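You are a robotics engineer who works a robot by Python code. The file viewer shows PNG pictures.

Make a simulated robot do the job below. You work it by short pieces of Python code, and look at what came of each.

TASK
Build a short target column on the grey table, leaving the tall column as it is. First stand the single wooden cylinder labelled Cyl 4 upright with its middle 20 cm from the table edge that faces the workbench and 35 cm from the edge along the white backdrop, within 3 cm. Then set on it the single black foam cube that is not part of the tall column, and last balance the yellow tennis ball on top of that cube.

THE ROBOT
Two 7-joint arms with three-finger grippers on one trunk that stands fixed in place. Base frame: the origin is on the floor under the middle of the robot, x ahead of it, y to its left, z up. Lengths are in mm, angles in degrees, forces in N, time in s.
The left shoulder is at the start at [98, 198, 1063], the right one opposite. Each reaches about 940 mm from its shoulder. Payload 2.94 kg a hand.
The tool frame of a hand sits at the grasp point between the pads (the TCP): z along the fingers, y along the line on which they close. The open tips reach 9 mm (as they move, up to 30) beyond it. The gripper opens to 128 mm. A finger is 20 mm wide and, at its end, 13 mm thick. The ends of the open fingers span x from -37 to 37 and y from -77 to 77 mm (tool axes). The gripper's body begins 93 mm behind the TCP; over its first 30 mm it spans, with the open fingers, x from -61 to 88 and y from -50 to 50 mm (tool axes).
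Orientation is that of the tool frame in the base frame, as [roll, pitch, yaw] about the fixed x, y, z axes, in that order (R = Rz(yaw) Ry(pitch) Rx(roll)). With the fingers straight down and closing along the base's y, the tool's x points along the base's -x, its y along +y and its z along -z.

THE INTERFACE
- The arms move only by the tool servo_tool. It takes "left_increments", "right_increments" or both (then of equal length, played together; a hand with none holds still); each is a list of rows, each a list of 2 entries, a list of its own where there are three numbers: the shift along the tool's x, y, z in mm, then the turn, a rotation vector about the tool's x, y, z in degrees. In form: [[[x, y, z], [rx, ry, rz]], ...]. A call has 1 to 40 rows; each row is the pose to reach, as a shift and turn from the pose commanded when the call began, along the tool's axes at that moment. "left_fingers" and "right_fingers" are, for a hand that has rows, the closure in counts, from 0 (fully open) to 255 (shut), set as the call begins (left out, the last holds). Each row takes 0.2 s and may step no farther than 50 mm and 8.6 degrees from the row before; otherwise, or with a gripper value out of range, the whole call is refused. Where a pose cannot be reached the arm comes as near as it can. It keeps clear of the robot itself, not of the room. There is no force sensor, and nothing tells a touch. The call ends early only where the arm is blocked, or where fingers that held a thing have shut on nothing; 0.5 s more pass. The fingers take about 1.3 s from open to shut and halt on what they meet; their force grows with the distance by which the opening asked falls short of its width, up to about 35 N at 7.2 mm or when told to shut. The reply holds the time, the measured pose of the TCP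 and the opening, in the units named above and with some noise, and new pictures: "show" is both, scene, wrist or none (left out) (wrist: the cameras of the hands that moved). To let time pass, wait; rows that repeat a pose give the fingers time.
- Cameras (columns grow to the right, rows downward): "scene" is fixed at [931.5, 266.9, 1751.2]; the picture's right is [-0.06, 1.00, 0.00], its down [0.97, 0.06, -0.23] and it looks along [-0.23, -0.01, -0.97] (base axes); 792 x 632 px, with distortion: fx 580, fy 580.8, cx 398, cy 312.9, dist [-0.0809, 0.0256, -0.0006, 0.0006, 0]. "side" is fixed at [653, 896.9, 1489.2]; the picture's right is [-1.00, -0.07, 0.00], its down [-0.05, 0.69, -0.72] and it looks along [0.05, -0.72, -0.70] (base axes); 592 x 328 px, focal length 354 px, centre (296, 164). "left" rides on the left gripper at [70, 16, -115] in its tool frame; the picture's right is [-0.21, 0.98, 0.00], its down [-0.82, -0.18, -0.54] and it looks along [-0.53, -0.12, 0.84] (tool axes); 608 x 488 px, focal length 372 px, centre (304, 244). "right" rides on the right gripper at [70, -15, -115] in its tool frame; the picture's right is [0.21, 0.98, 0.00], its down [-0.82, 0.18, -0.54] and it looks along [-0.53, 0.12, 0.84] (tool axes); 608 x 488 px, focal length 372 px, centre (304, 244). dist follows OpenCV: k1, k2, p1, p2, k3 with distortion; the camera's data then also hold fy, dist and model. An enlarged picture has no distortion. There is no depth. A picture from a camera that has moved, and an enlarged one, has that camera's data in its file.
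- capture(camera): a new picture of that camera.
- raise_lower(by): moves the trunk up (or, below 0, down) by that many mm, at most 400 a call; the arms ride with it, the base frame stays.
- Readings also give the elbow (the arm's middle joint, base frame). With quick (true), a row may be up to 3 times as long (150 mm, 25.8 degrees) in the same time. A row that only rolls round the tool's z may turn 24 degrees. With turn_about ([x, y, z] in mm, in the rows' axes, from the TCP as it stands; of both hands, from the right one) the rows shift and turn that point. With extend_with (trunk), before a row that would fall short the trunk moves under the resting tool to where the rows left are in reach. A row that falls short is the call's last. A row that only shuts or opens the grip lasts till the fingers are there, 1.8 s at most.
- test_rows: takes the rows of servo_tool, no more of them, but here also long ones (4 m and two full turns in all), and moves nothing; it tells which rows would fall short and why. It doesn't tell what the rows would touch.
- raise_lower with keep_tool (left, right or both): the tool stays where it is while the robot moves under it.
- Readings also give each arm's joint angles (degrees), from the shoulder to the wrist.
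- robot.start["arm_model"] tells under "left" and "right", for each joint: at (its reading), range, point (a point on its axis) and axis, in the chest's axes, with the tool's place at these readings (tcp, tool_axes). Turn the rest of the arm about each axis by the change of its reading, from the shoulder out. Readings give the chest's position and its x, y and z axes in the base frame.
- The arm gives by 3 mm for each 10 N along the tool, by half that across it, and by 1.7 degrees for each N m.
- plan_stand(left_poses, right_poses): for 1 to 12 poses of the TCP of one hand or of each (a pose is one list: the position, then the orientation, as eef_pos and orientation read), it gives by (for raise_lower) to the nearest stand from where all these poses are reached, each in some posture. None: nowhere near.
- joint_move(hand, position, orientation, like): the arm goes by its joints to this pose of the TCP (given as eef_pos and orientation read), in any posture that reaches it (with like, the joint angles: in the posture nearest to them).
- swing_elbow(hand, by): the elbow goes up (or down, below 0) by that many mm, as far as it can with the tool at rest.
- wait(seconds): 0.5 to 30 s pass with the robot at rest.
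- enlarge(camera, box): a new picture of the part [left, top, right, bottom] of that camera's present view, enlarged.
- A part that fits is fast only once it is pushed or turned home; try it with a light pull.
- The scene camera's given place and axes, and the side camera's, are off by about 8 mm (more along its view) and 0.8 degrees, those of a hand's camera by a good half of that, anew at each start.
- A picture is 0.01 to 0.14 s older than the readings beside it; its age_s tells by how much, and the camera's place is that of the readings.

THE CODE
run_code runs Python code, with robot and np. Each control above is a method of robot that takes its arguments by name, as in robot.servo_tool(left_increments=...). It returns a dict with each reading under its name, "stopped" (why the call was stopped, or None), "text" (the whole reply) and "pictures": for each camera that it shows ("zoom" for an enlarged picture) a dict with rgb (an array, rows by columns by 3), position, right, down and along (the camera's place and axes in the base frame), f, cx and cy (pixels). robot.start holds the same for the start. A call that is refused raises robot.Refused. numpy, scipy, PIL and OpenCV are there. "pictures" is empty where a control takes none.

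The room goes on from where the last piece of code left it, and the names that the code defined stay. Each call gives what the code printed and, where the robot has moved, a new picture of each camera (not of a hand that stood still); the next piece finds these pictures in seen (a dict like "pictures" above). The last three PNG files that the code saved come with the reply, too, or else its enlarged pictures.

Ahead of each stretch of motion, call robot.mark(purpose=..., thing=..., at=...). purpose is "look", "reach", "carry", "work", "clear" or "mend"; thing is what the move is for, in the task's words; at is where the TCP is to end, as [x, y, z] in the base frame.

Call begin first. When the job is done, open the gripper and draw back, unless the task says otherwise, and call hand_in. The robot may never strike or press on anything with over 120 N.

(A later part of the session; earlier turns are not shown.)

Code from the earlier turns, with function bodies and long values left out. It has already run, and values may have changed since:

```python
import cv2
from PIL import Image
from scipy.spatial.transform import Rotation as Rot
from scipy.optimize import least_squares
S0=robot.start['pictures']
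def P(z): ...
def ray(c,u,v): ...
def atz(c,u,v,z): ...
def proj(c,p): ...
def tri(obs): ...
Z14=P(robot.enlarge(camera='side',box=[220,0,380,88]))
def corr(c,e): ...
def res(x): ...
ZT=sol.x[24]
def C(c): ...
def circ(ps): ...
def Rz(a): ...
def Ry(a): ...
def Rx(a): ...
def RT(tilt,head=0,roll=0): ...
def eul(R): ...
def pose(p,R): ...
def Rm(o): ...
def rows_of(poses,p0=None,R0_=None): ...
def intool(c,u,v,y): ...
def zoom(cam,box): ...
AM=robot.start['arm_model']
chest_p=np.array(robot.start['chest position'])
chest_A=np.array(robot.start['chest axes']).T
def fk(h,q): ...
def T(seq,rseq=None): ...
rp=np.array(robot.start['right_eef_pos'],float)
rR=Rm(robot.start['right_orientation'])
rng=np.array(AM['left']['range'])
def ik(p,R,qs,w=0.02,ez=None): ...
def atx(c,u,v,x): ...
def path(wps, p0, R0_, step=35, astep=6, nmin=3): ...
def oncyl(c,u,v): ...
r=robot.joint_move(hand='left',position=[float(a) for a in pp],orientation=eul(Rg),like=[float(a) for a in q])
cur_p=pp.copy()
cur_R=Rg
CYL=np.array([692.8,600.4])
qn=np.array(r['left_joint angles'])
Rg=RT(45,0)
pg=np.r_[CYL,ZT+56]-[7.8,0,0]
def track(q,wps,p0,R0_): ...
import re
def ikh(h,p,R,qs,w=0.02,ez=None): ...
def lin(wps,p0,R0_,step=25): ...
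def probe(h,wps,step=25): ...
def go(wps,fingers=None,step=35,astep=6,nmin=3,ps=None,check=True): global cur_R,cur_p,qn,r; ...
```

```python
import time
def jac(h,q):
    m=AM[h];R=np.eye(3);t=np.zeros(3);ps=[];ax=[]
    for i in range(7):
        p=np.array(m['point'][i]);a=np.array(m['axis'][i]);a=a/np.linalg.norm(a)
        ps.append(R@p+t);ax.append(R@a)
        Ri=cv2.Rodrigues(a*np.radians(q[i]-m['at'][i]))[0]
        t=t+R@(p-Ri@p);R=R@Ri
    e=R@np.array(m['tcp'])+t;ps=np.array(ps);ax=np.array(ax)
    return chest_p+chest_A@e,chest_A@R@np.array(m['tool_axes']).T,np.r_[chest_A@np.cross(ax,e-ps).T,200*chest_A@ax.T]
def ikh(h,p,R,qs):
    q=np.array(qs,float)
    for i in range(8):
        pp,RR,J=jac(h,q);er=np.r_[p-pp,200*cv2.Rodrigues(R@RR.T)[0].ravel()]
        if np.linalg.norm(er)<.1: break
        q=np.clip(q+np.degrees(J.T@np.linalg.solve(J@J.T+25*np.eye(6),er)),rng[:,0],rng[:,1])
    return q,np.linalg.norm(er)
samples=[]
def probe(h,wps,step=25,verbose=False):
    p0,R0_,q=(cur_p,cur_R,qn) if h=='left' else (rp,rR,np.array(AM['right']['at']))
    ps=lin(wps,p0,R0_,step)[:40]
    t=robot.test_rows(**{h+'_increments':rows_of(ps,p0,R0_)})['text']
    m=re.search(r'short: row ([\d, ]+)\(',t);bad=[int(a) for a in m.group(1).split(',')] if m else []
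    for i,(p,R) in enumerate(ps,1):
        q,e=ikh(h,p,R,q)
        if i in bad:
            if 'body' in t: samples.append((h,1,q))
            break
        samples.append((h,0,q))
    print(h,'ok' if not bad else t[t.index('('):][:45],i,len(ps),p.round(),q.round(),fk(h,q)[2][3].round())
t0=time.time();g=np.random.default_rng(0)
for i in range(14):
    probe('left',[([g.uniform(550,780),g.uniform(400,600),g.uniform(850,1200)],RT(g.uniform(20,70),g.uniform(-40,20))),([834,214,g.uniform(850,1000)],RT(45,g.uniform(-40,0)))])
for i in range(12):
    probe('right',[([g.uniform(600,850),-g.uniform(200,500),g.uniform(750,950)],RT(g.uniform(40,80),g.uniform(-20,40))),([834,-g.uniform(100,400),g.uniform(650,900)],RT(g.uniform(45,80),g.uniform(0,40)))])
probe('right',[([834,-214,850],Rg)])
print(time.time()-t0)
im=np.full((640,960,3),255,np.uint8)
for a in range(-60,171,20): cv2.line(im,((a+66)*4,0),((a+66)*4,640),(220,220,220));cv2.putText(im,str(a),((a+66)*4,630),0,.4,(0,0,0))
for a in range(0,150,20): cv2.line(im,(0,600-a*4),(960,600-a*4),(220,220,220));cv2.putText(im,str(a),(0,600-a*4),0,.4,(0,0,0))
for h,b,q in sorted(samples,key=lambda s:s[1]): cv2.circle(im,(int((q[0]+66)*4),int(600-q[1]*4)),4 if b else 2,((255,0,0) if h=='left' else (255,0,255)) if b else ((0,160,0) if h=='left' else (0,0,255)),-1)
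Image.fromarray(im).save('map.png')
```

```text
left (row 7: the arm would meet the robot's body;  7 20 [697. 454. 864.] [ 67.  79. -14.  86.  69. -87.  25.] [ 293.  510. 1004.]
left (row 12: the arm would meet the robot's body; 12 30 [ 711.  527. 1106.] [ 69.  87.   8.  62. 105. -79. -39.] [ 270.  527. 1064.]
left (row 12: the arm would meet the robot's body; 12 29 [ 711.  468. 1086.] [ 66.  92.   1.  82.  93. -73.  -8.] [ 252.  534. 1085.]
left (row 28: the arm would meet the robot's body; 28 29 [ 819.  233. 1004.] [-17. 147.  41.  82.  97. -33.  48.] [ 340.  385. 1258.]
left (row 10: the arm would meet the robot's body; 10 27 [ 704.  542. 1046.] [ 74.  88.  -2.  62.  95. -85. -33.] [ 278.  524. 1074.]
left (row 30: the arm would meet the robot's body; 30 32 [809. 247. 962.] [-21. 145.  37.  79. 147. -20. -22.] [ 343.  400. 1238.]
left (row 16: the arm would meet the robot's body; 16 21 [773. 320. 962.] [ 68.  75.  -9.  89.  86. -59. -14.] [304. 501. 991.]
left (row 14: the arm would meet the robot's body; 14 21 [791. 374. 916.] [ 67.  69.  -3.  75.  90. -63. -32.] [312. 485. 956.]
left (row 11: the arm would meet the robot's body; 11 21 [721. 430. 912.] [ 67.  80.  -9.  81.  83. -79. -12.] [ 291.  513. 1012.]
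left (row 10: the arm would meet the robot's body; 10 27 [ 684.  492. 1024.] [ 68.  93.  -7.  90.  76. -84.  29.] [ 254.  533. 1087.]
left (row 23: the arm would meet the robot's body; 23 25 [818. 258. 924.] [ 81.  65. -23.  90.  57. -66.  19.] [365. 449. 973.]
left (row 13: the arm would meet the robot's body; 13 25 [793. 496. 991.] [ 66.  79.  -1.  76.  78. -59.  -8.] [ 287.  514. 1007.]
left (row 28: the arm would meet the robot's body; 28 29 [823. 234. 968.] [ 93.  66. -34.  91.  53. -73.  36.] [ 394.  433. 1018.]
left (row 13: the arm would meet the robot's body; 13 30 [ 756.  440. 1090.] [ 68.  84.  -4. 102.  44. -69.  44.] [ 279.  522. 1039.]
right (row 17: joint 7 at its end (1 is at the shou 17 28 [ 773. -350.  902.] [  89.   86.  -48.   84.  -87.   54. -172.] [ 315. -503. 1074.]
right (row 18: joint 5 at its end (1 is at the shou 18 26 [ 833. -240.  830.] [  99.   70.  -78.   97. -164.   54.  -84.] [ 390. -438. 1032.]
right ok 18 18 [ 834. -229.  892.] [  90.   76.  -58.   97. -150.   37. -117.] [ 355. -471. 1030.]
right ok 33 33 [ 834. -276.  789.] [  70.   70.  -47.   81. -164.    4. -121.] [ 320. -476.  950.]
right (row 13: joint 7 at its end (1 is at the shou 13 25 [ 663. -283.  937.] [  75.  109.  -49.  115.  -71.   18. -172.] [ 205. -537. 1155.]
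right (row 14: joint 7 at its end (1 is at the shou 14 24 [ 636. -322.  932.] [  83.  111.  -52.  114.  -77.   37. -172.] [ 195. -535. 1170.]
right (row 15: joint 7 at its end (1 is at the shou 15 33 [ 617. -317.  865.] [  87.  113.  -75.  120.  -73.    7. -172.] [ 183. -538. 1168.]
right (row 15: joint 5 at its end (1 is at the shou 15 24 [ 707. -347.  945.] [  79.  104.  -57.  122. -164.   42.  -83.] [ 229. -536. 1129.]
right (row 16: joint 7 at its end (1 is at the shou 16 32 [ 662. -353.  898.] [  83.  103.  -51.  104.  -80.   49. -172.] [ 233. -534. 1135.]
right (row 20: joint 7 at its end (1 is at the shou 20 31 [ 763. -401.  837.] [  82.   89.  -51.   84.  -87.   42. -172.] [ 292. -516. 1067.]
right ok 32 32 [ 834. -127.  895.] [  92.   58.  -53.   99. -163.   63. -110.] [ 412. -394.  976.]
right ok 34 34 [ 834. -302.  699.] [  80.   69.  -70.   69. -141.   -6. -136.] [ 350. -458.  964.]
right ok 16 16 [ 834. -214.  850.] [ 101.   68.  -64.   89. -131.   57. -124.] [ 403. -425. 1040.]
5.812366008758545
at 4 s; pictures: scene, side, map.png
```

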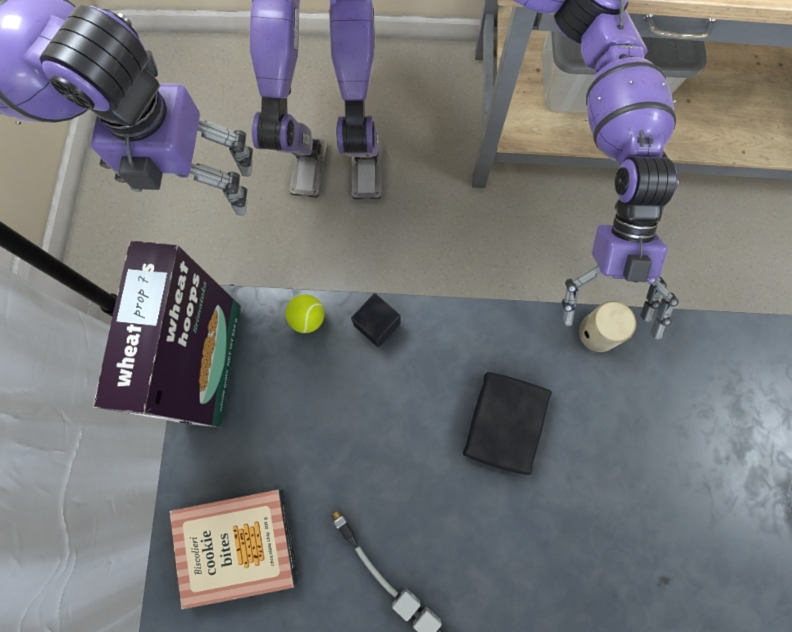

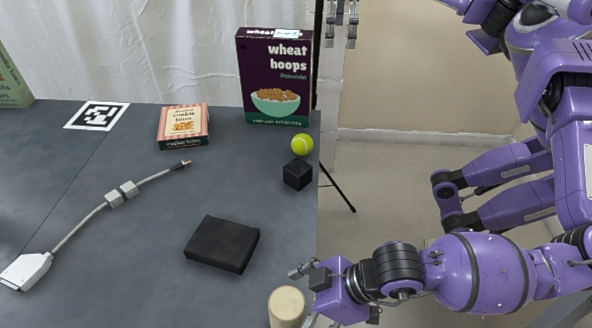

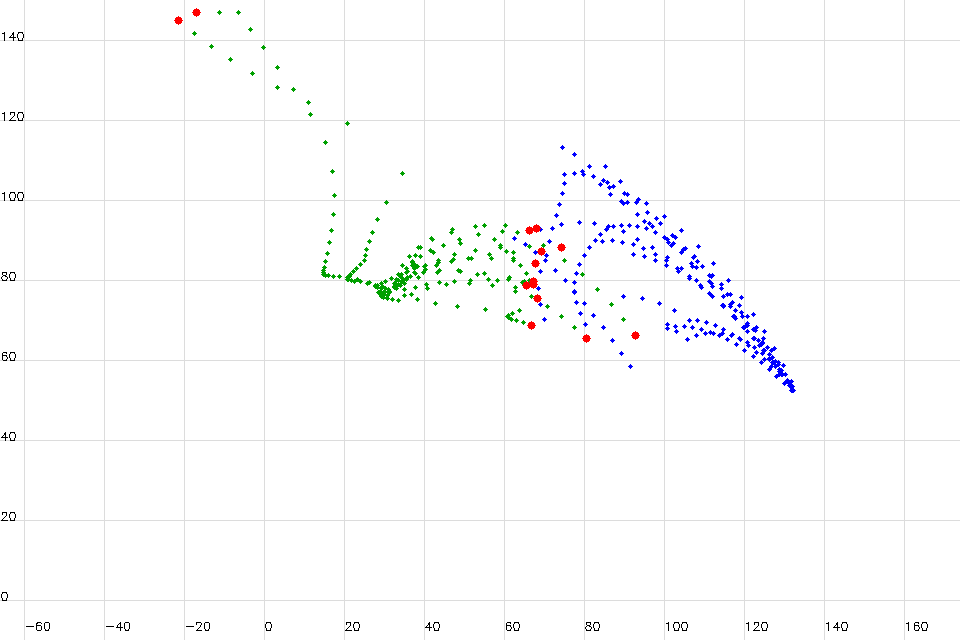

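```python
for q2 in (20,50):
    out=[]
    for q1 in range(50,150,8):
        p,R,_=fk('left',[q1,q2,0,22,0,-20,0]);out.append((q1,robot.plan_stand(left_poses=[pose(p,R)])['by']))
    print(q2,out)
def nullsweep(p,R,q,n=60,d=3):
    for pi,Ri in lin([(p,R)],*fk('left',q)[:2]): q,e=ikh('left',pi,Ri,q)
    out=[q] if e<1 else []
    for sg in (1,-1):
        qq=q.copy();prev=None
        for i in range(n):
            v=np.linalg.svd(jac('left',qq)[2])[2][-1]
            if prev is None: v=v*sg
            elif v@prev<0: v=-v
            prev=v;qq,e=ikh('left',np.array(p,float),R,qq+d*v)
            if e>1: break
            out.append(qq)
    return np.array(out)
rng_true=rng.copy();rng=rng.copy();rng[1,1]=175
for z in (819,895,950):
  for tilt in (45,55,70):
    s=''
    for hd in (0,-15,-30,-45,-60):
        R=RT(tilt,hd);p=np.array([842,214,z])-8*Rz(hd)[:,0]
        o=nullsweep(p,R,np.array([-40,140,60,90,80,-40,30.]),20)
        s+=' | %d %s'%(hd,o[o[:,1].argmin()][:3].round().tolist() if len(o) else None)
    print(z,tilt,s)
rng=rng_true
```

```text
20 [(50, -200.0), (58, -200.0), (66, -200.0), (74, -200.0), (82, -200.0), (90, -200.0), (98, None), (106, None), (114, None), (122, None), (130, None), (138, None), (146, None)]
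50 [(50, -200.0), (58, -200.0), (66, -200.0), (74, -200.0), (82, -200.0), (90, None), (98, None), (106, None), (114, None), (122, None), (130, None), (138, None), (146, None)]
819 45  | 0 [-66.0, 152.0, 91.0] | -15 [-65.0, 149.0, 88.0] | -30 [-65.0, 149.0, 86.0] | -45 None | -60 None
819 55  | 0 [-66.0, 150.0, 85.0] | -15 [-65.0, 147.0, 82.0] | -30 None | -45 None | -60 None
819 70  | 0 [-65.0, 151.0, 74.0] | -15 None | -30 None | -45 None | -60 None
895 45  | 0 [-58.0, 149.0, 89.0] | -15 [-59.0, 146.0, 90.0] | -30 [-61.0, 145.0, 91.0] | -45 [-61.0, 149.0, 91.0] | -60 [-61.0, 159.0, 90.0]
895 55  | 0 [-61.0, 146.0, 90.0] | -15 [-63.0, 142.0, 90.0] | -30 [-64.0, 142.0, 91.0] | -45 [-65.0, 146.0, 90.0] | -60 None
895 70  | 0 [-66.0, 145.0, 88.0] | -15 [-66.0, 141.0, 85.0] | -30 None | -45 None | -60 None
950 45  | 0 [-53.0, 147.0, 90.0] | -15 [-53.0, 144.0, 89.0] | -30 [-55.0, 144.0, 91.0] | -45 [-55.0, 148.0, 89.0] | -60 [-57.0, 158.0, 92.0]
950 55  | 0 [-55.0, 144.0, 89.0] | -15 [-57.0, 141.0, 90.0] | -30 [-58.0, 140.0, 90.0] | -45 [-59.0, 144.0, 90.0] | -60 [-60.0, 154.0, 91.0]
950 70  | 0 [-62.0, 143.0, 90.0] | -15 [-64.0, 138.0, 90.0] | -30 None | -45 None | -60 None
at 4 s; pictures: scene, side
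```

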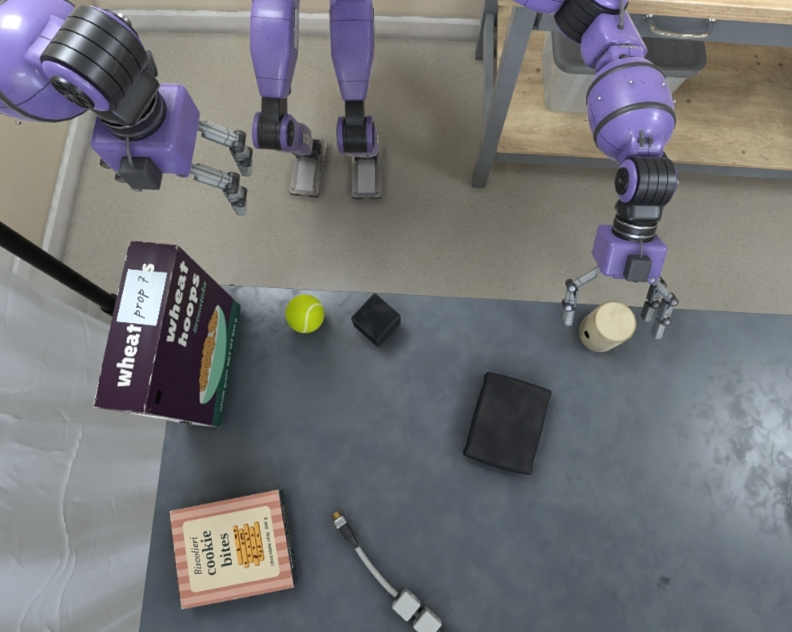

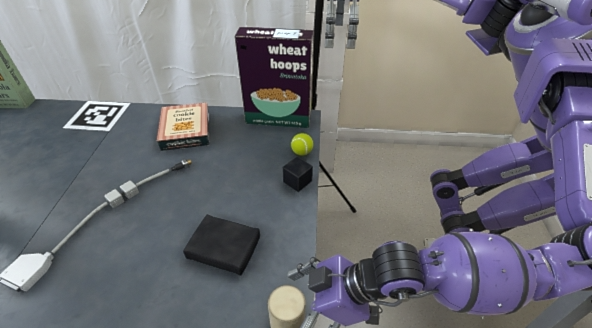

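```python
for q4 in (45,55):
  for q2 in (20,50):
    out=[]
    for q1 in range(42,150,8):
        p,R,_=fk('left',[q1,q2,0,q4,0,-30,0]);out.append((q1,robot.plan_stand(left_poses=[pose(p,R)])['by']))
    print(q4,q2,out)
print(T([(pg+[0,-10,60],Rg),([834,214,860],Rg),([834,214,819],Rg)]))
for h in ('left','right'):
    sg=1 if h=='left' else -1
    for z in (700,800,900,1000,1100,1200,1300):
        print(h,z,[robot.plan_stand(**{h+'_poses':[pose([x,sg*214,z],Rg)]})['by'] for x in (760,800,834,860,890,920,950)])
```

```text
45 20 [(42, -200.0), (50, -200.0), (58, -200.0), (66, -200.0), (74, -200.0), (82, -200.0), (90, None), (98, None), (106, None), (114, None), (122, None), (130, None), (138, None), (146, None)]
45 50 [(42, -200.0), (50, -200.0), (58, -200.0), (66, None), (74, -200.0), (82, -100.0), (90, None), (98, None), (106, None), (114, None), (122, None), (130, 200.0), (138, 200.0), (146, None)]
55 20 [(42, -100.0), (50, -100.0), (58, -200.0), (66, -100.0), (74, -200.0), (82, -100.0), (90, 0.0), (98, None), (106, None), (114, None), (122, None), (130, None), (138, None), (146, None)]
55 50 [(42, -200.0), (50, -200.0), (58, -200.0), (66, -200.0), (74, -200.0), (82, -100.0), (90, 0.0), (98, None), (106, None), (114, 200.0), (122, 200.0), (130, 200.0), (138, 200.0), (146, None)]
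left hand would fall short: row 2, 3 (row 2: the arm would meet the robot's body; short by 156.0 mm and 0.0 degrees; another posture of the arm reaches the last pose; with extend_with the robot looks for a place from which the rows are in reach)
left 700 [0.0, 0.0, -100.0, -200.0, -100.0, -100.0, -100.0]
left 800 [0.0, 0.0, -100.0, -100.0, -100.0, 0.0, None]
left 900 [0.0, 0.0, 0.0, 0.0, 0.0, None, None]
left 1000 [0.0, 0.0, 0.0, 100.0, 100.0, 100.0, None]
left 1100 [-100.0, 100.0, 100.0, 100.0, 200.0, None, None]
left 1200 [200.0, 200.0, 200.0, 200.0, 200.0, None, None]
left 1300 [200.0, 200.0, None, None, None, None, None]
right 700 [0.0, 0.0, -100.0, -100.0, -200.0, -200.0, -200.0]
right 800 [0.0, 0.0, 0.0, -100.0, -200.0, -200.0, -200.0]
right 900 [0.0, 0.0, 0.0, 0.0, -100.0, -100.0, -200.0]
right 1000 [0.0, 0.0, 0.0, 0.0, 0.0, 0.0, 0.0]
right 1100 [0.0, 0.0, 100.0, 0.0, 0.0, 0.0, None]
right 1200 [0.0, 100.0, 100.0, 100.0, 100.0, None, None]
right 1300 [100.0, 200.0, 200.0, 200.0, 200.0, None, None]
at 4 s; pictures: scene, side
```

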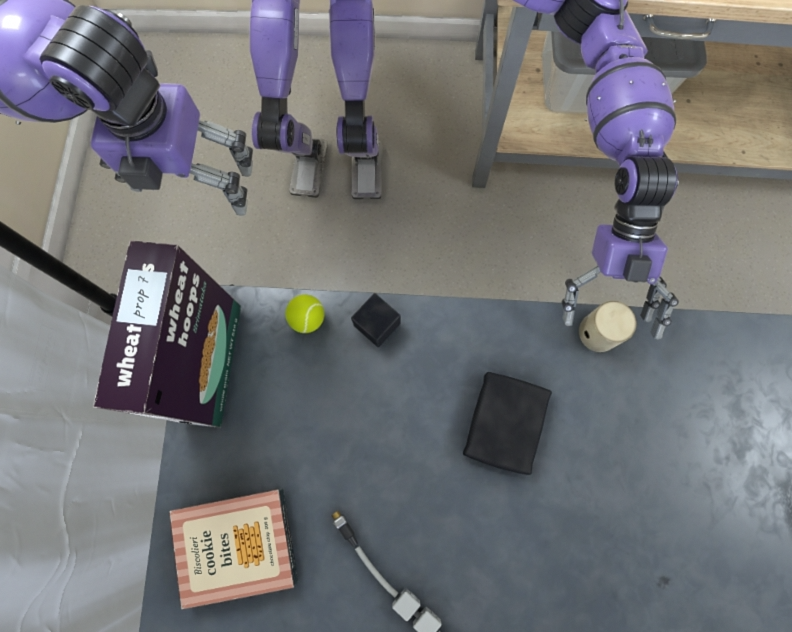

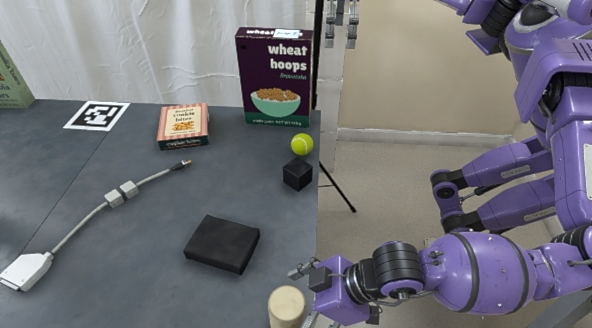

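```python
print('pole',tri([(C(Z14),360,150),(C(S0['scene']),60,270)]), atx(C(S0['scene']),0,233,660),atx(C(S0['scene']),100,296,660))
cp0,cA0=chest_p.copy(),chest_A.copy()
def simjob(by,dx,dp,tc=60,tq=52,tb=58,hc=0):
    global chest_p,chest_A
    chest_p,chest_A=cp0,cA0
    Rc=RT(tc,0);p=np.r_[CYL,ZT+49]-11*Rc[:,2];q=qn.copy();qr=np.array(AM['right']['at'])
    for pi,Ri in lin([(p,Rc)],cur_p,cur_R): q,e=ikh('left',pi,Ri,q)
    for s in np.linspace(0,1,11):
        chest_p=cp0+s*np.array([dx*by/200,0,by]);chest_A=Ry(-dp*s*by/200)@cA0
        q,e=ikh('left',p+[0,0,by*s],Rc,q);qr,er=ikh('right',rp+[0,0,by*s],rR,qr)
    p0,R0_=p+[0,0,by],Rc;out=[]
    def at(c,R,d): return (np.array(c,float)-d*R[:,2],R)
    for nm,w in [('cylUp',at([842,214,850],RT(tc,hc),11)),('cyl',at([842,214,812],RT(tc,hc),11)),('',at([780,214,900],RT(tc,hc),11)),('cubeP',at([699,213,792],RT(tq,-39),22)),('',at([740,213,900],RT(tq,-30),22)),('cubeUp',at([842,214,895],RT(tq,-10),22)),('',at([780,214,950],RT(tq,-10),22)),('ballP',at([694,90,796],RT(25,-30),12)),('',at([740,150,960],RT(45,-20),12)),('ballUp',at([842,214,960],RT(tb,-10),12))]:
        mx=0
        for pi,Ri in lin([w],p0,R0_): q,e=ikh('left',pi,Ri,q);mx=max(mx,q[0])
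        p0,R0_=w;out.append('%s %d/%d%s'%(nm,mx,q[3],'!' if e>1 else ''))
    print(by,dx,dp,tc,' | '.join(out),'R elbow',fk('right',qr)[2][3].round(),round(er))
    chest_p,chest_A=cp0,cA0
for by in (150,200):
    for dx,dp in ((-60,21),(-40,15),(-75,24),(-30,10)):
        for tc in (45,60): simjob(by,dx,dp,tc)
```

```text
pole (array([ 674.8, -259.4,  953.7]), [10.7, 10.7]) [ 660.   -302.47 1031.22] [ 660.   -322.94  710.72]
150 -60 21 45 cylUp 63/64 | cyl 62/59 |  60/86 | cubeP 52/83 |  48/91 | cubeUp 60/74 |  58/94 | ballP 61/82 |  61/97 | ballUp 60/79 R elbow [ 417. -271. 1354.] 0
150 -60 21 60 cylUp 52/70 | cyl 52/64 |  50/91 | cubeP 42/83 |  46/91 | cubeUp 58/74 |  57/94 | ballP 59/81 |  58/97 | ballUp 59/79 R elbow [ 417. -271. 1354.] 0
150 -40 15 45 cylUp 64/69 | cyl 64/65 |  62/90 | cubeP 54/87 |  50/95 | cubeUp 62/79 |  60/97 | ballP 64/86 |  63/100 | ballUp 62/83 R elbow [ 432. -278. 1348.] 0
150 -40 15 60 cylUp 54/74 | cyl 53/69 |  51/94 | cubeP 44/87 |  48/95 | cubeUp 60/79 |  59/97 | ballP 61/86 |  61/100 | ballUp 61/83 R elbow [ 432. -278. 1348.] 0
150 -75 24 45 cylUp 63/60 | cyl 62/55 |  60/83 | cubeP 51/81 |  48/88 | cubeUp 60/71 |  58/91 | ballP 61/78 |  60/94 | ballUp 60/76 R elbow [ 406. -264. 1357.] 0
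150 -75 24 60 cylUp 52/66 | cyl 52/60 |  50/88 | cubeP 42/80 |  46/88 | cubeUp 58/71 |  57/91 | ballP 58/78 |  58/94 | ballUp 58/76 R elbow [ 406. -264. 1357.] 0
150 -30 10 45 cylUp 67/72 | cyl 66/67 |  64/92 | cubeP 56/89 |  52/97 | cubeUp 64/81 |  63/99 | ballP 66/88 |  66/102 | ballUp 64/85 R elbow [ 441. -281. 1343.] 0
150 -30 10 60 cylUp 56/77 | cyl 56/71 |  54/96 | cubeP 46/89 |  50/96 | cubeUp 62/81 |  61/99 | ballP 64/88 |  63/102 | ballUp 63/85 R elbow [ 441. -281. 1343.] 0
200 -60 21 45 cylUp 60/51 | cyl 60/43 |  57/77 | cubeP 47/72 |  46/83 | cubeUp 57/64 |  55/86 | ballP 57/71 |  57/90 | ballUp 56/70 R elbow [ 402. -262. 1411.] 0
200 -60 21 60 cylUp 50/56 | cyl 51/48 |  48/81 | cubeP 38/72 |  44/83 | cubeUp 55/64 |  53/86 | ballP 55/71 |  55/90 | ballUp 55/70 R elbow [ 402. -262. 1411.] 0
200 -40 15 45 cylUp 61/59 | cyl 61/53 |  59/83 | cubeP 49/77 |  49/88 | cubeUp 59/71 |  57/92 | ballP 60/77 |  59/95 | ballUp 58/76 R elbow [ 422. -274. 1403.] 0
200 -40 15 60 cylUp 51/64 | cyl 52/56 |  49/87 | cubeP 40/77 |  46/88 | cubeUp 57/70 |  55/91 | ballP 58/77 |  57/95 | ballUp 57/76 R elbow [ 422. -274. 1403.] 0
200 -75 24 45 cylUp 60/43 | cyl 62/33 |  58/73 | cubeP 47/68 |  46/79 | cubeUp 57/58 |  55/82 | ballP 57/66 |  56/86 | ballUp 56/65 R elbow [ 387. -251. 1414.] 0
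200 -75 24 60 cylUp 50/50 | cyl 52/40 |  48/77 | cubeP 37/68 |  43/79 | cubeUp 55/58 |  53/82 | ballP 55/66 |  54/86 | ballUp 55/65 R elbow [ 387. -251. 1414.] 0
200 -30 10 45 cylUp 64/63 | cyl 64/57 |  62/86 | cubeP 52/80 |  51/91 | cubeUp 62/74 |  60/94 | ballP 63/80 |  63/98 | ballUp 61/79 R elbow [ 433. -278. 1396.] 0
200 -30 10 60 cylUp 54/67 | cyl 54/60 |  52/89 | cubeP 43/80 |  48/90 | cubeUp 60/74 |  58/94 | ballP 61/80 |  60/98 | ballUp 60/79 R elbow [ 433. -278. 1396.] 0
at 4 s; pictures: none, as the robot has not moved
```

```python
go(None,fingers=170,ps=[(cur_p,cur_R)],check=False)
B2=zoom('scene',[530,250,690,378])
B3=robot.capture(camera='left')['pictures']['left'];B3['name']='left'
p_grip=np.array(r['left_eef_pos']);R_grip=Rm(r['left_orientation'])
assert 60<r['left_grip_width']<73
```

```text
1 rows; stopped None t 4.7 aim [685.   600.4  819.31] at [685.4, 599.0, 821.0] [-179.8, 45.2, 180.0] w 68.6 q [ 32.9  76.7  13.6  78.9  77.  -50.9  -7. ] elbow [184.7, 540.9, 962.6] chest [77.2, 0.6, 1076.7]
at 5 s; pictures: scene, left, side, 384_zoom.png
```

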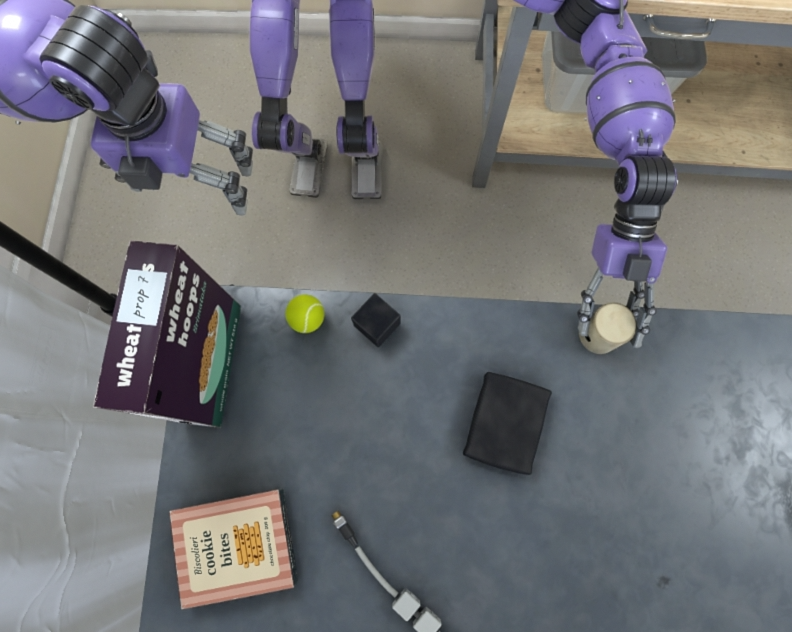

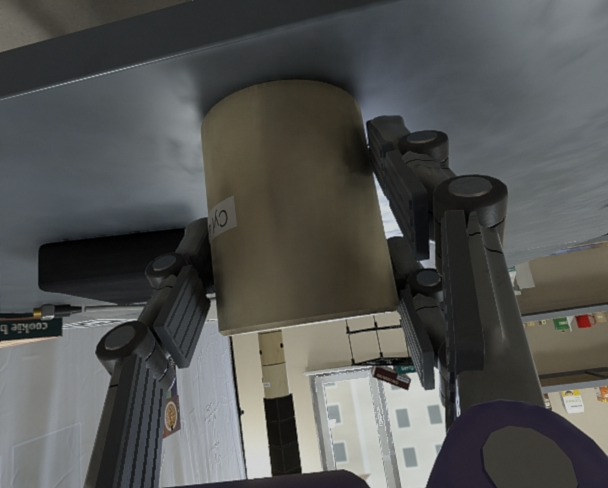

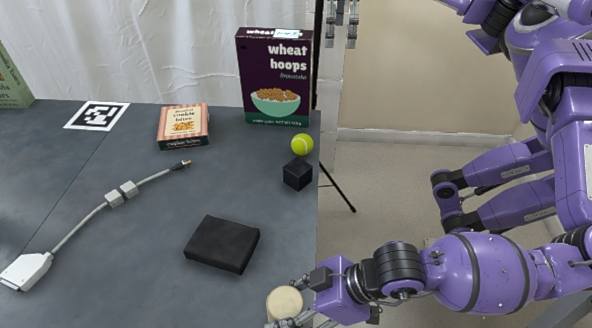

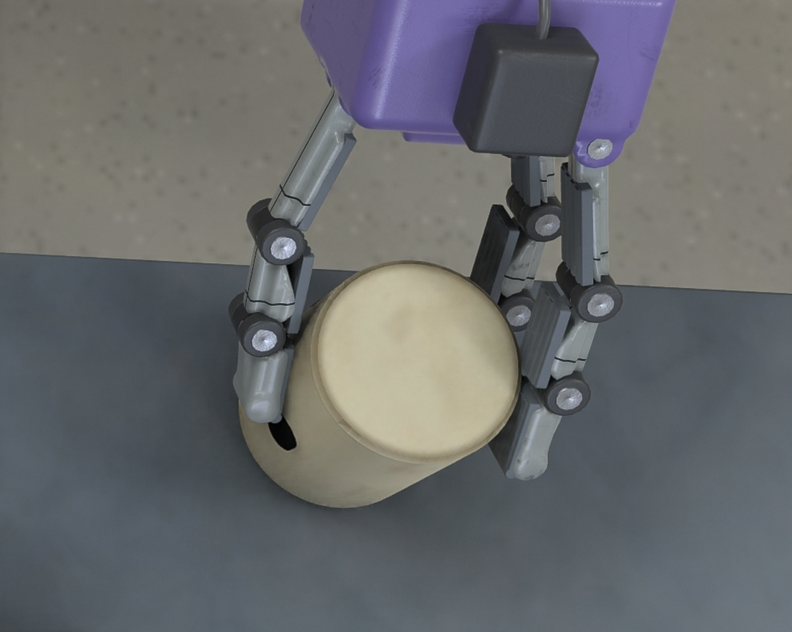

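```python
robot.mark(purpose='carry',thing='wooden cylinder labelled Cyl 4',at=[831.0,214.0,820.0])
r=robot.raise_lower(by=170);print(r['text'])
def sync(r):
    global chest_p,chest_A,qn
    chest_p=np.array(r['chest position']);chest_A=np.array(r['chest axes']).T;qn=np.array(r['left_joint angles'])
sync(r)
cur_p=np.array(r['left_eef_pos']);cur_R=Rm(r['left_orientation'])
def at(c,R,d): return (np.array(c,float)-d*R[:,2],R)
job=[([831,214,860],Rg),([831,214,819],Rg),([770,214,900],Rg),at([699,213,792],RT(45,-39),22),at([740,213,900],RT(45,-30),22),at([842,214,895],RT(45,-10),22),at([780,214,950],RT(45,-10),22),at([694,90,796],RT(30,-30),12),at([740,150,960],RT(45,-20),12),at([842,214,960],RT(58,-10),12)]
print(T(job))
q=qn.copy();p0,R0_=cur_p,cur_R
for w in job:
    for pi,Ri in lin([w],p0,R0_): q,e=ikh('left',pi,Ri,q)
    p0,R0_=np.array(w[0],float),w[1];print(p0.round(),q.round(1),fk('left',q)[2][3].round())
```

```text
clock: 7.4
left_eef_pos: [686.5, 601.3, 987.7]
left_orientation: [-179.8, 44.9, -179.5]
left_grip_width: 68.6
left_joint angles: [37.2, 68.3, 8.9, 72.5, 69.5, -57.4, -10.6]
left_elbow: [191.2, 517.6, 1101.7]
right_eef_pos: [606.8, -19.5, 1260.2]
right_orientation: [-180.0, -0.1, 179.9]
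right_grip_width: 127.9
right_joint angles: [122.7, 44.9, -56.3, 75.1, -81.8, 115.2, -118.5]
right_elbow: [433.5, -269.8, 1350.1]
trunk travel left (down, up): [-448.0, 99.0]
chest position: [45.3, 0.7, 1241.7]
chest axes: [[0.9099, -0.0002, -0.4148], [0.0, 1.0, -0.0004], [0.4148, 0.0003, 0.9099]]
every row is in reach
[831. 214. 860.] [ 63.4  33.3 -20.2  68.7  21.9 -55.9  26.7] [ 343.  321. 1009.]
[831. 214. 819.] [ 62.5  31.3 -21.1  63.4  20.5 -50.3  26.5] [ 340.  311. 1000.]
[770. 214. 900.] [ 56.   37.8 -18.   88.7  21.5 -67.2  31.4] [306. 360. 995.]
[687. 223. 808.] [ 44.7  51.3 -23.8  85.5  68.5 -43.9 -22. ] [ 240.  442. 1013.]
[727. 221. 916.] [ 52.3  54.1 -21.2  92.   59.  -54.2  -1.1] [ 276.  444. 1047.]
[827. 217. 911.] [ 65.4  42.1 -24.5  73.7  37.9 -56.   17.7] [ 347.  365. 1044.]
[765. 217. 966.] [ 59.8  48.7 -21.1  93.3  38.2 -66.6  25.4] [ 316.  408. 1048.]
[689.  93. 806.] [ 58.8  39.1 -34.8  87.2  43.  -65.7  12.3] [ 317.  356. 1003.]
[732. 153. 968.] [ 59.3  47.8 -23.2  99.8  41.5 -67.2  21.9] [ 314.  404. 1041.]
[832. 216. 966.] [ 61.   43.2 -20.2  82.1  30.8 -48.6  22. ] [ 327.  379. 1032.]
at 7 s; pictures: scene, right, left, side
```

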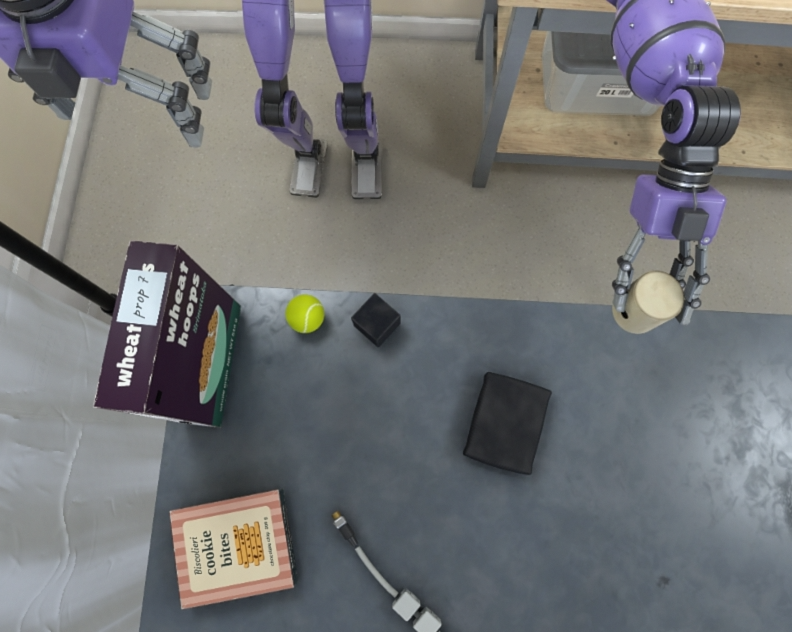

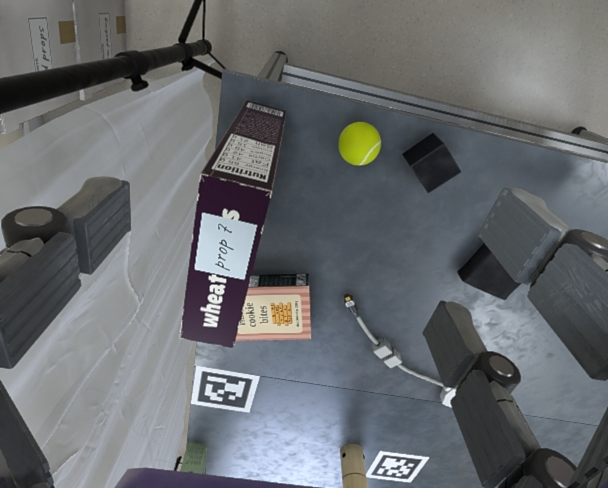

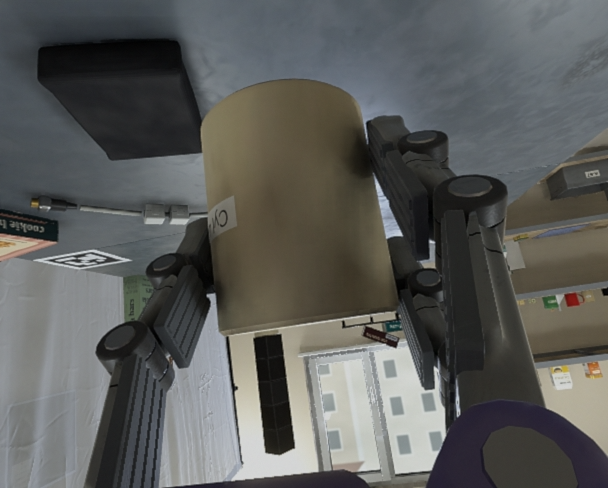

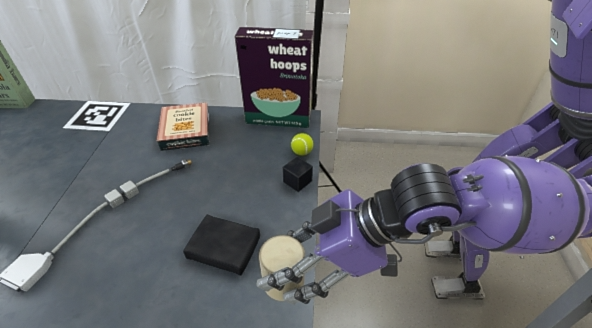

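```python
D1=zoom('side',[240,185,470,312])
im=D1['rgb'].copy()
for pt in [(70,16,-115),(88,50,-93),(88,-50,-93),(88,16,-93),(88,16,-123),(110,16,-123),(61,50,-93),(0,0,0)]:
    u=proj(C(D1),cur_p+cur_R@np.array(pt,float));cv2.circle(im,(int(u[0]),int(u[1])),2,(255,0,0),-1);cv2.putText(im,str(pt),(int(u[0])+3,int(u[1])),0,.28,(255,255,0))
Image.fromarray(im).resize((1184,656)).save('d1.png')
print('cyl at grip',circ([atz(C(B2),u,v,ZT+1) for u,v in [(241,420),(262,465),(300,497),(343,508),(385,498)]]),circ([atz(C(B2),u,v,846) for u,v in [(408,261),(520,372),(420,463),(311,355),(340,285)]]),p_grip)
for hd in (-20,-30,-35,-40):
    R=RT(45,hd);p=np.array([842,214,819.5])-10*Rz(hd)[:,0]
    print(hd,T([(p+[0,0,40],R),(p,R),(p-R[:,2]*90,R)]+job[3:])[:150])
    q=qn.copy()
    for pi,Ri in lin([(p+[0,0,40],R)],cur_p,cur_R): q,e=ikh('left',pi,Ri,q)
    print(q)
```

```text
cyl at grip (array([696.43, 600.84,  34.77]), np.float64(0.3070087694634438)) (array([696.55, 599.76,  34.62]), np.float64(0.10906760253106285)) [685.4 599.  821. ]
-20 every row is in reach
[ 63.94  37.62 -19.24  63.15  47.39 -49.52  -5.79]
-30 every row is in reach
[ 65.92  38.18 -17.91  56.92  60.55 -50.56 -25.29]
-35 every row is in reach
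[ 67.5   37.97 -16.94  52.69  66.23 -52.36 -35.22]
-40 every row is in reach
[ 69.62  37.51 -15.9   47.5   71.1  -54.84 -45.06]
at 7 s; pictures: scene, side, d1.png
```

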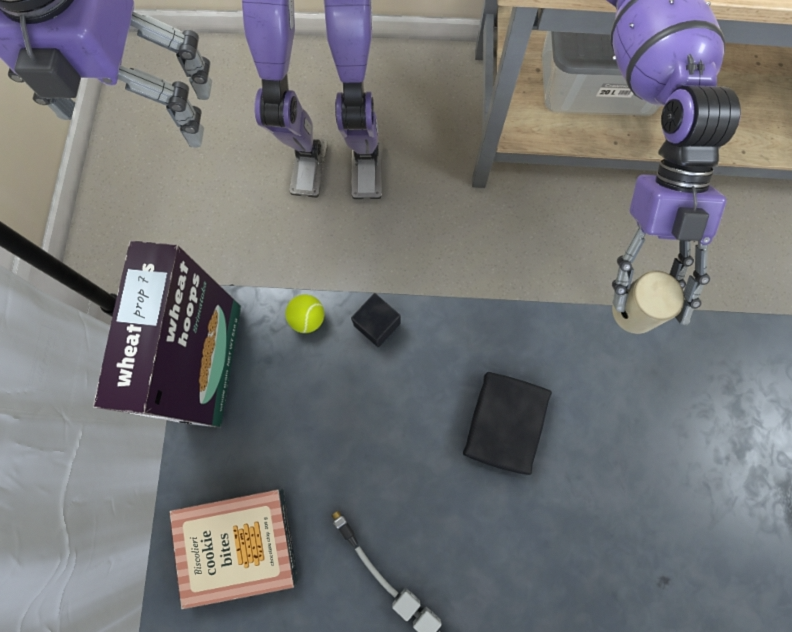

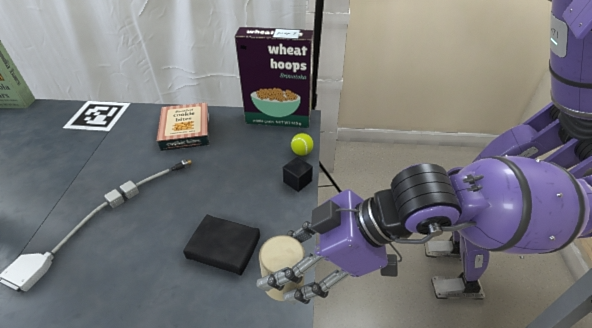

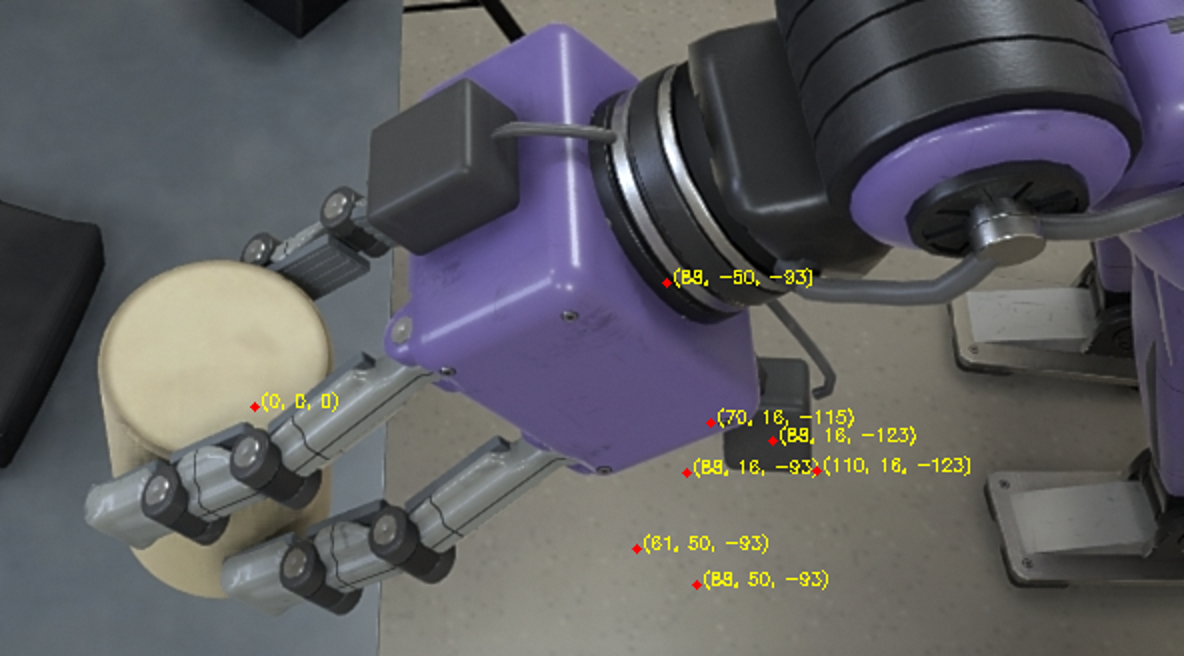

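```python
TGT=np.array([842.0,214.0])
Rp=RT(45,-20);pc=np.r_[TGT,820.5]-Rz(-20)@np.array([10.5,1.3,0])
robot.mark(purpose='carry',thing='wooden cylinder labelled Cyl 4',at=[float(a) for a in pc])
go([(pc+[-12,30,70],RT(45,-19)),(pc+[0,0,10],Rp)],step=38)
F1=zoom('scene',[290,280,450,408+20]);F2=zoom('side',[180,110,360,210])
```

```text
17 rows; stopped None t 11.1 aim [831.69 216.37 830.5 ] at [827.5, 215.7, 829.6] [179.7, 45.0, 159.7] w 68.6 q [ 62.8  36.3 -20.   60.8  47.3 -46.2  -7.3] elbow [337.5, 338.4, 1016.7] chest [44.3, 1.3, 1241.6]
at 11 s; pictures: scene, left, side, 398_zoom.png, 399_zoom.png
```

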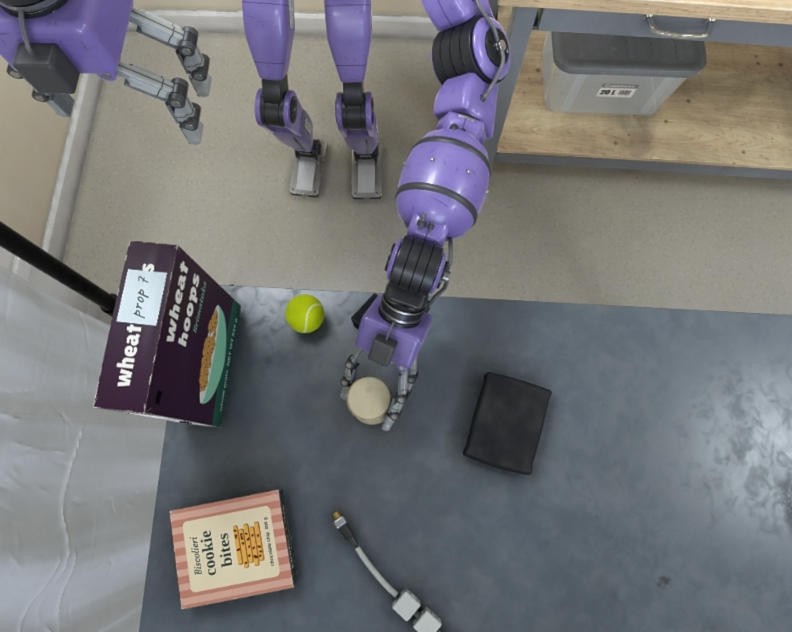

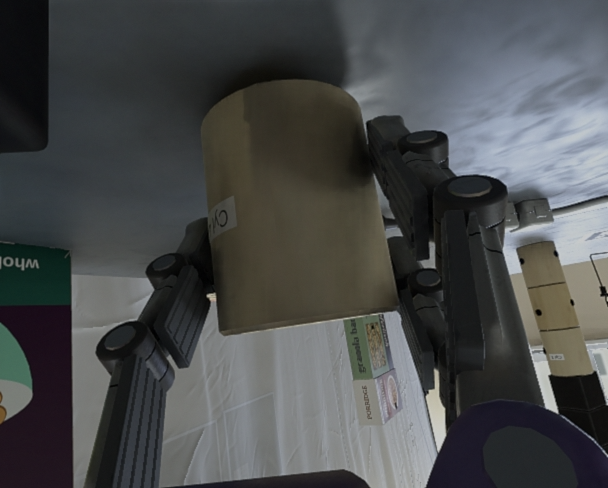

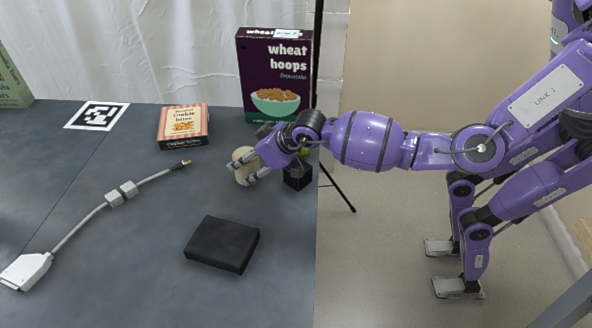

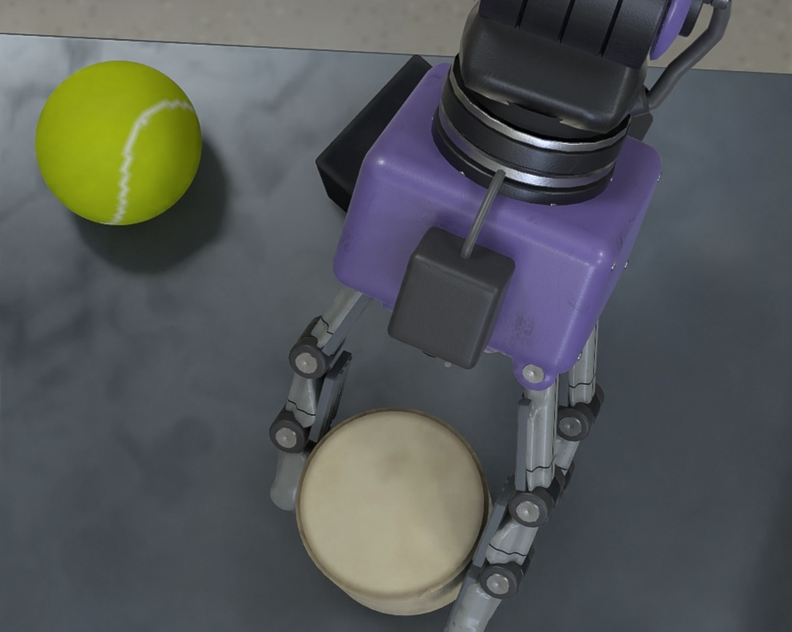

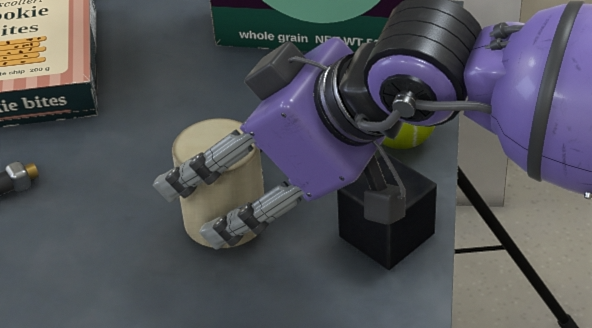

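```python
print(circ([atz(C(F1),u,v,854.6) for u,v in [(296,502),(392,408),(489,503),(394,599)]]))
def remeas():
    global cur_p,cur_R
    cur_p=np.array(r['left_eef_pos'],float);cur_R=Rm(r['left_orientation']);sync(r)
remeas()
pe=np.array([830.5,216.3,820.2])
go(None,ps=[(cur_p+(pe-cur_p)*np.array([a,a,b]),RT(45.1,-20.1)) for a,b in ((.6,.35),(1,.65),(1,.88),(1,1))])
```

```text
(array([836.81, 212.27,  34.56]), np.float64(0.27712813948309645))
4 rows; stopped None t 12.2 aim [830.5 216.3 820.2] at [831.5, 215.2, 821.4] [179.8, 45.0, 159.7] w 68.6 q [ 63.4  35.5 -20.2  58.2  48.  -44.8  -8.8] elbow [341.5, 334.4, 1017.2] chest [44.4, 1.2, 1241.5]
at 12 s; pictures: scene, left, side
```

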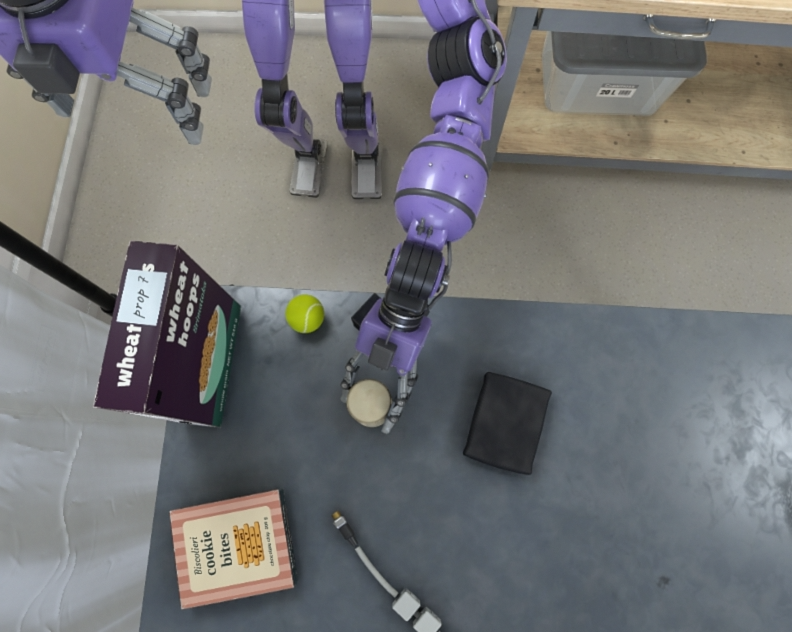

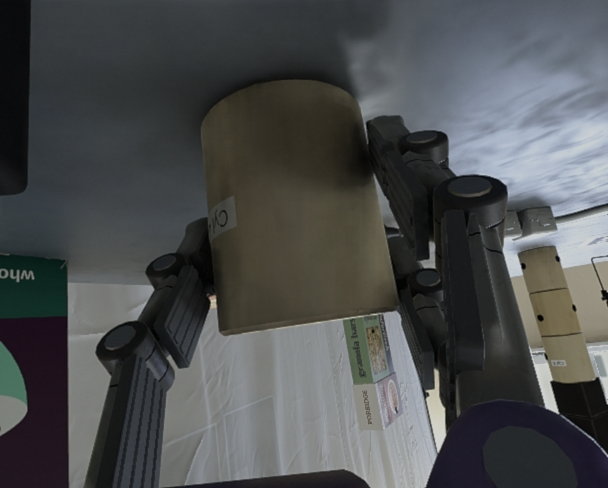

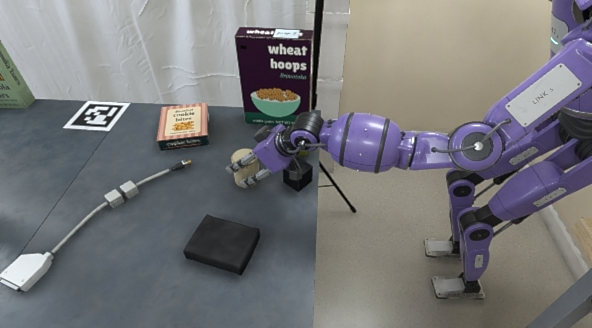

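```python
remeas()
CUBE=np.array([699.4,212.8]);Rq=RT(40,-39.1);hq=Rz(-39.1)[:,0]
pq=np.r_[CUBE,ZT+51]-14*hq
robot.mark(purpose='clear',thing='wooden cylinder labelled Cyl 4',at=[float(a) for a in cur_p])
go(None,fingers=55,ps=[(cur_p,cur_R)],check=False)
assert r['left_grip_width']>90
remeas()
robot.mark(purpose='reach',thing='black foam cube',at=[float(a) for a in pq])
go([(cur_p-cur_R[:,2]*45,cur_R),(cur_p-cur_R[:,2]*88,RT(44,-23)),(pq-15*hq+[0,0,72],Rq)],step=28)
G1=zoom('scene',[290,270,490,430]);G2=zoom('side',[200,120,360,209]);G3=zoom('right',[325,110,485,238])
G4=robot.capture(camera='left')['pictures']['left'];G4['name']='left'
```

```text
1 rows; stopped None t 13.3 aim [831.5 215.2 821.4] at [831.7, 215.3, 821.6] [179.8, 44.9, 159.2] w 99.8 q [ 63.5  35.5 -20.2  57.9  48.7 -44.8  -9.8] elbow [342.3, 329.9, 1016.3] chest [44.2, 1.2, 1241.6]
10 rows; stopped None t 15.8 aim [676.89 231.09 886.31] at [674.2, 231.6, 886.7] [-179.9, 40.3, 141.2] w 99.8 q [ 45.7  53.9 -15.5  94.6  65.5 -60.2 -14.6] elbow [245.5, 450.2, 1028.4] chest [44.2, -0.7, 1241.3]
at 16 s; pictures: scene, left, side, 407_zoom.png, 408_zoom.png, 409_zoom.png
```

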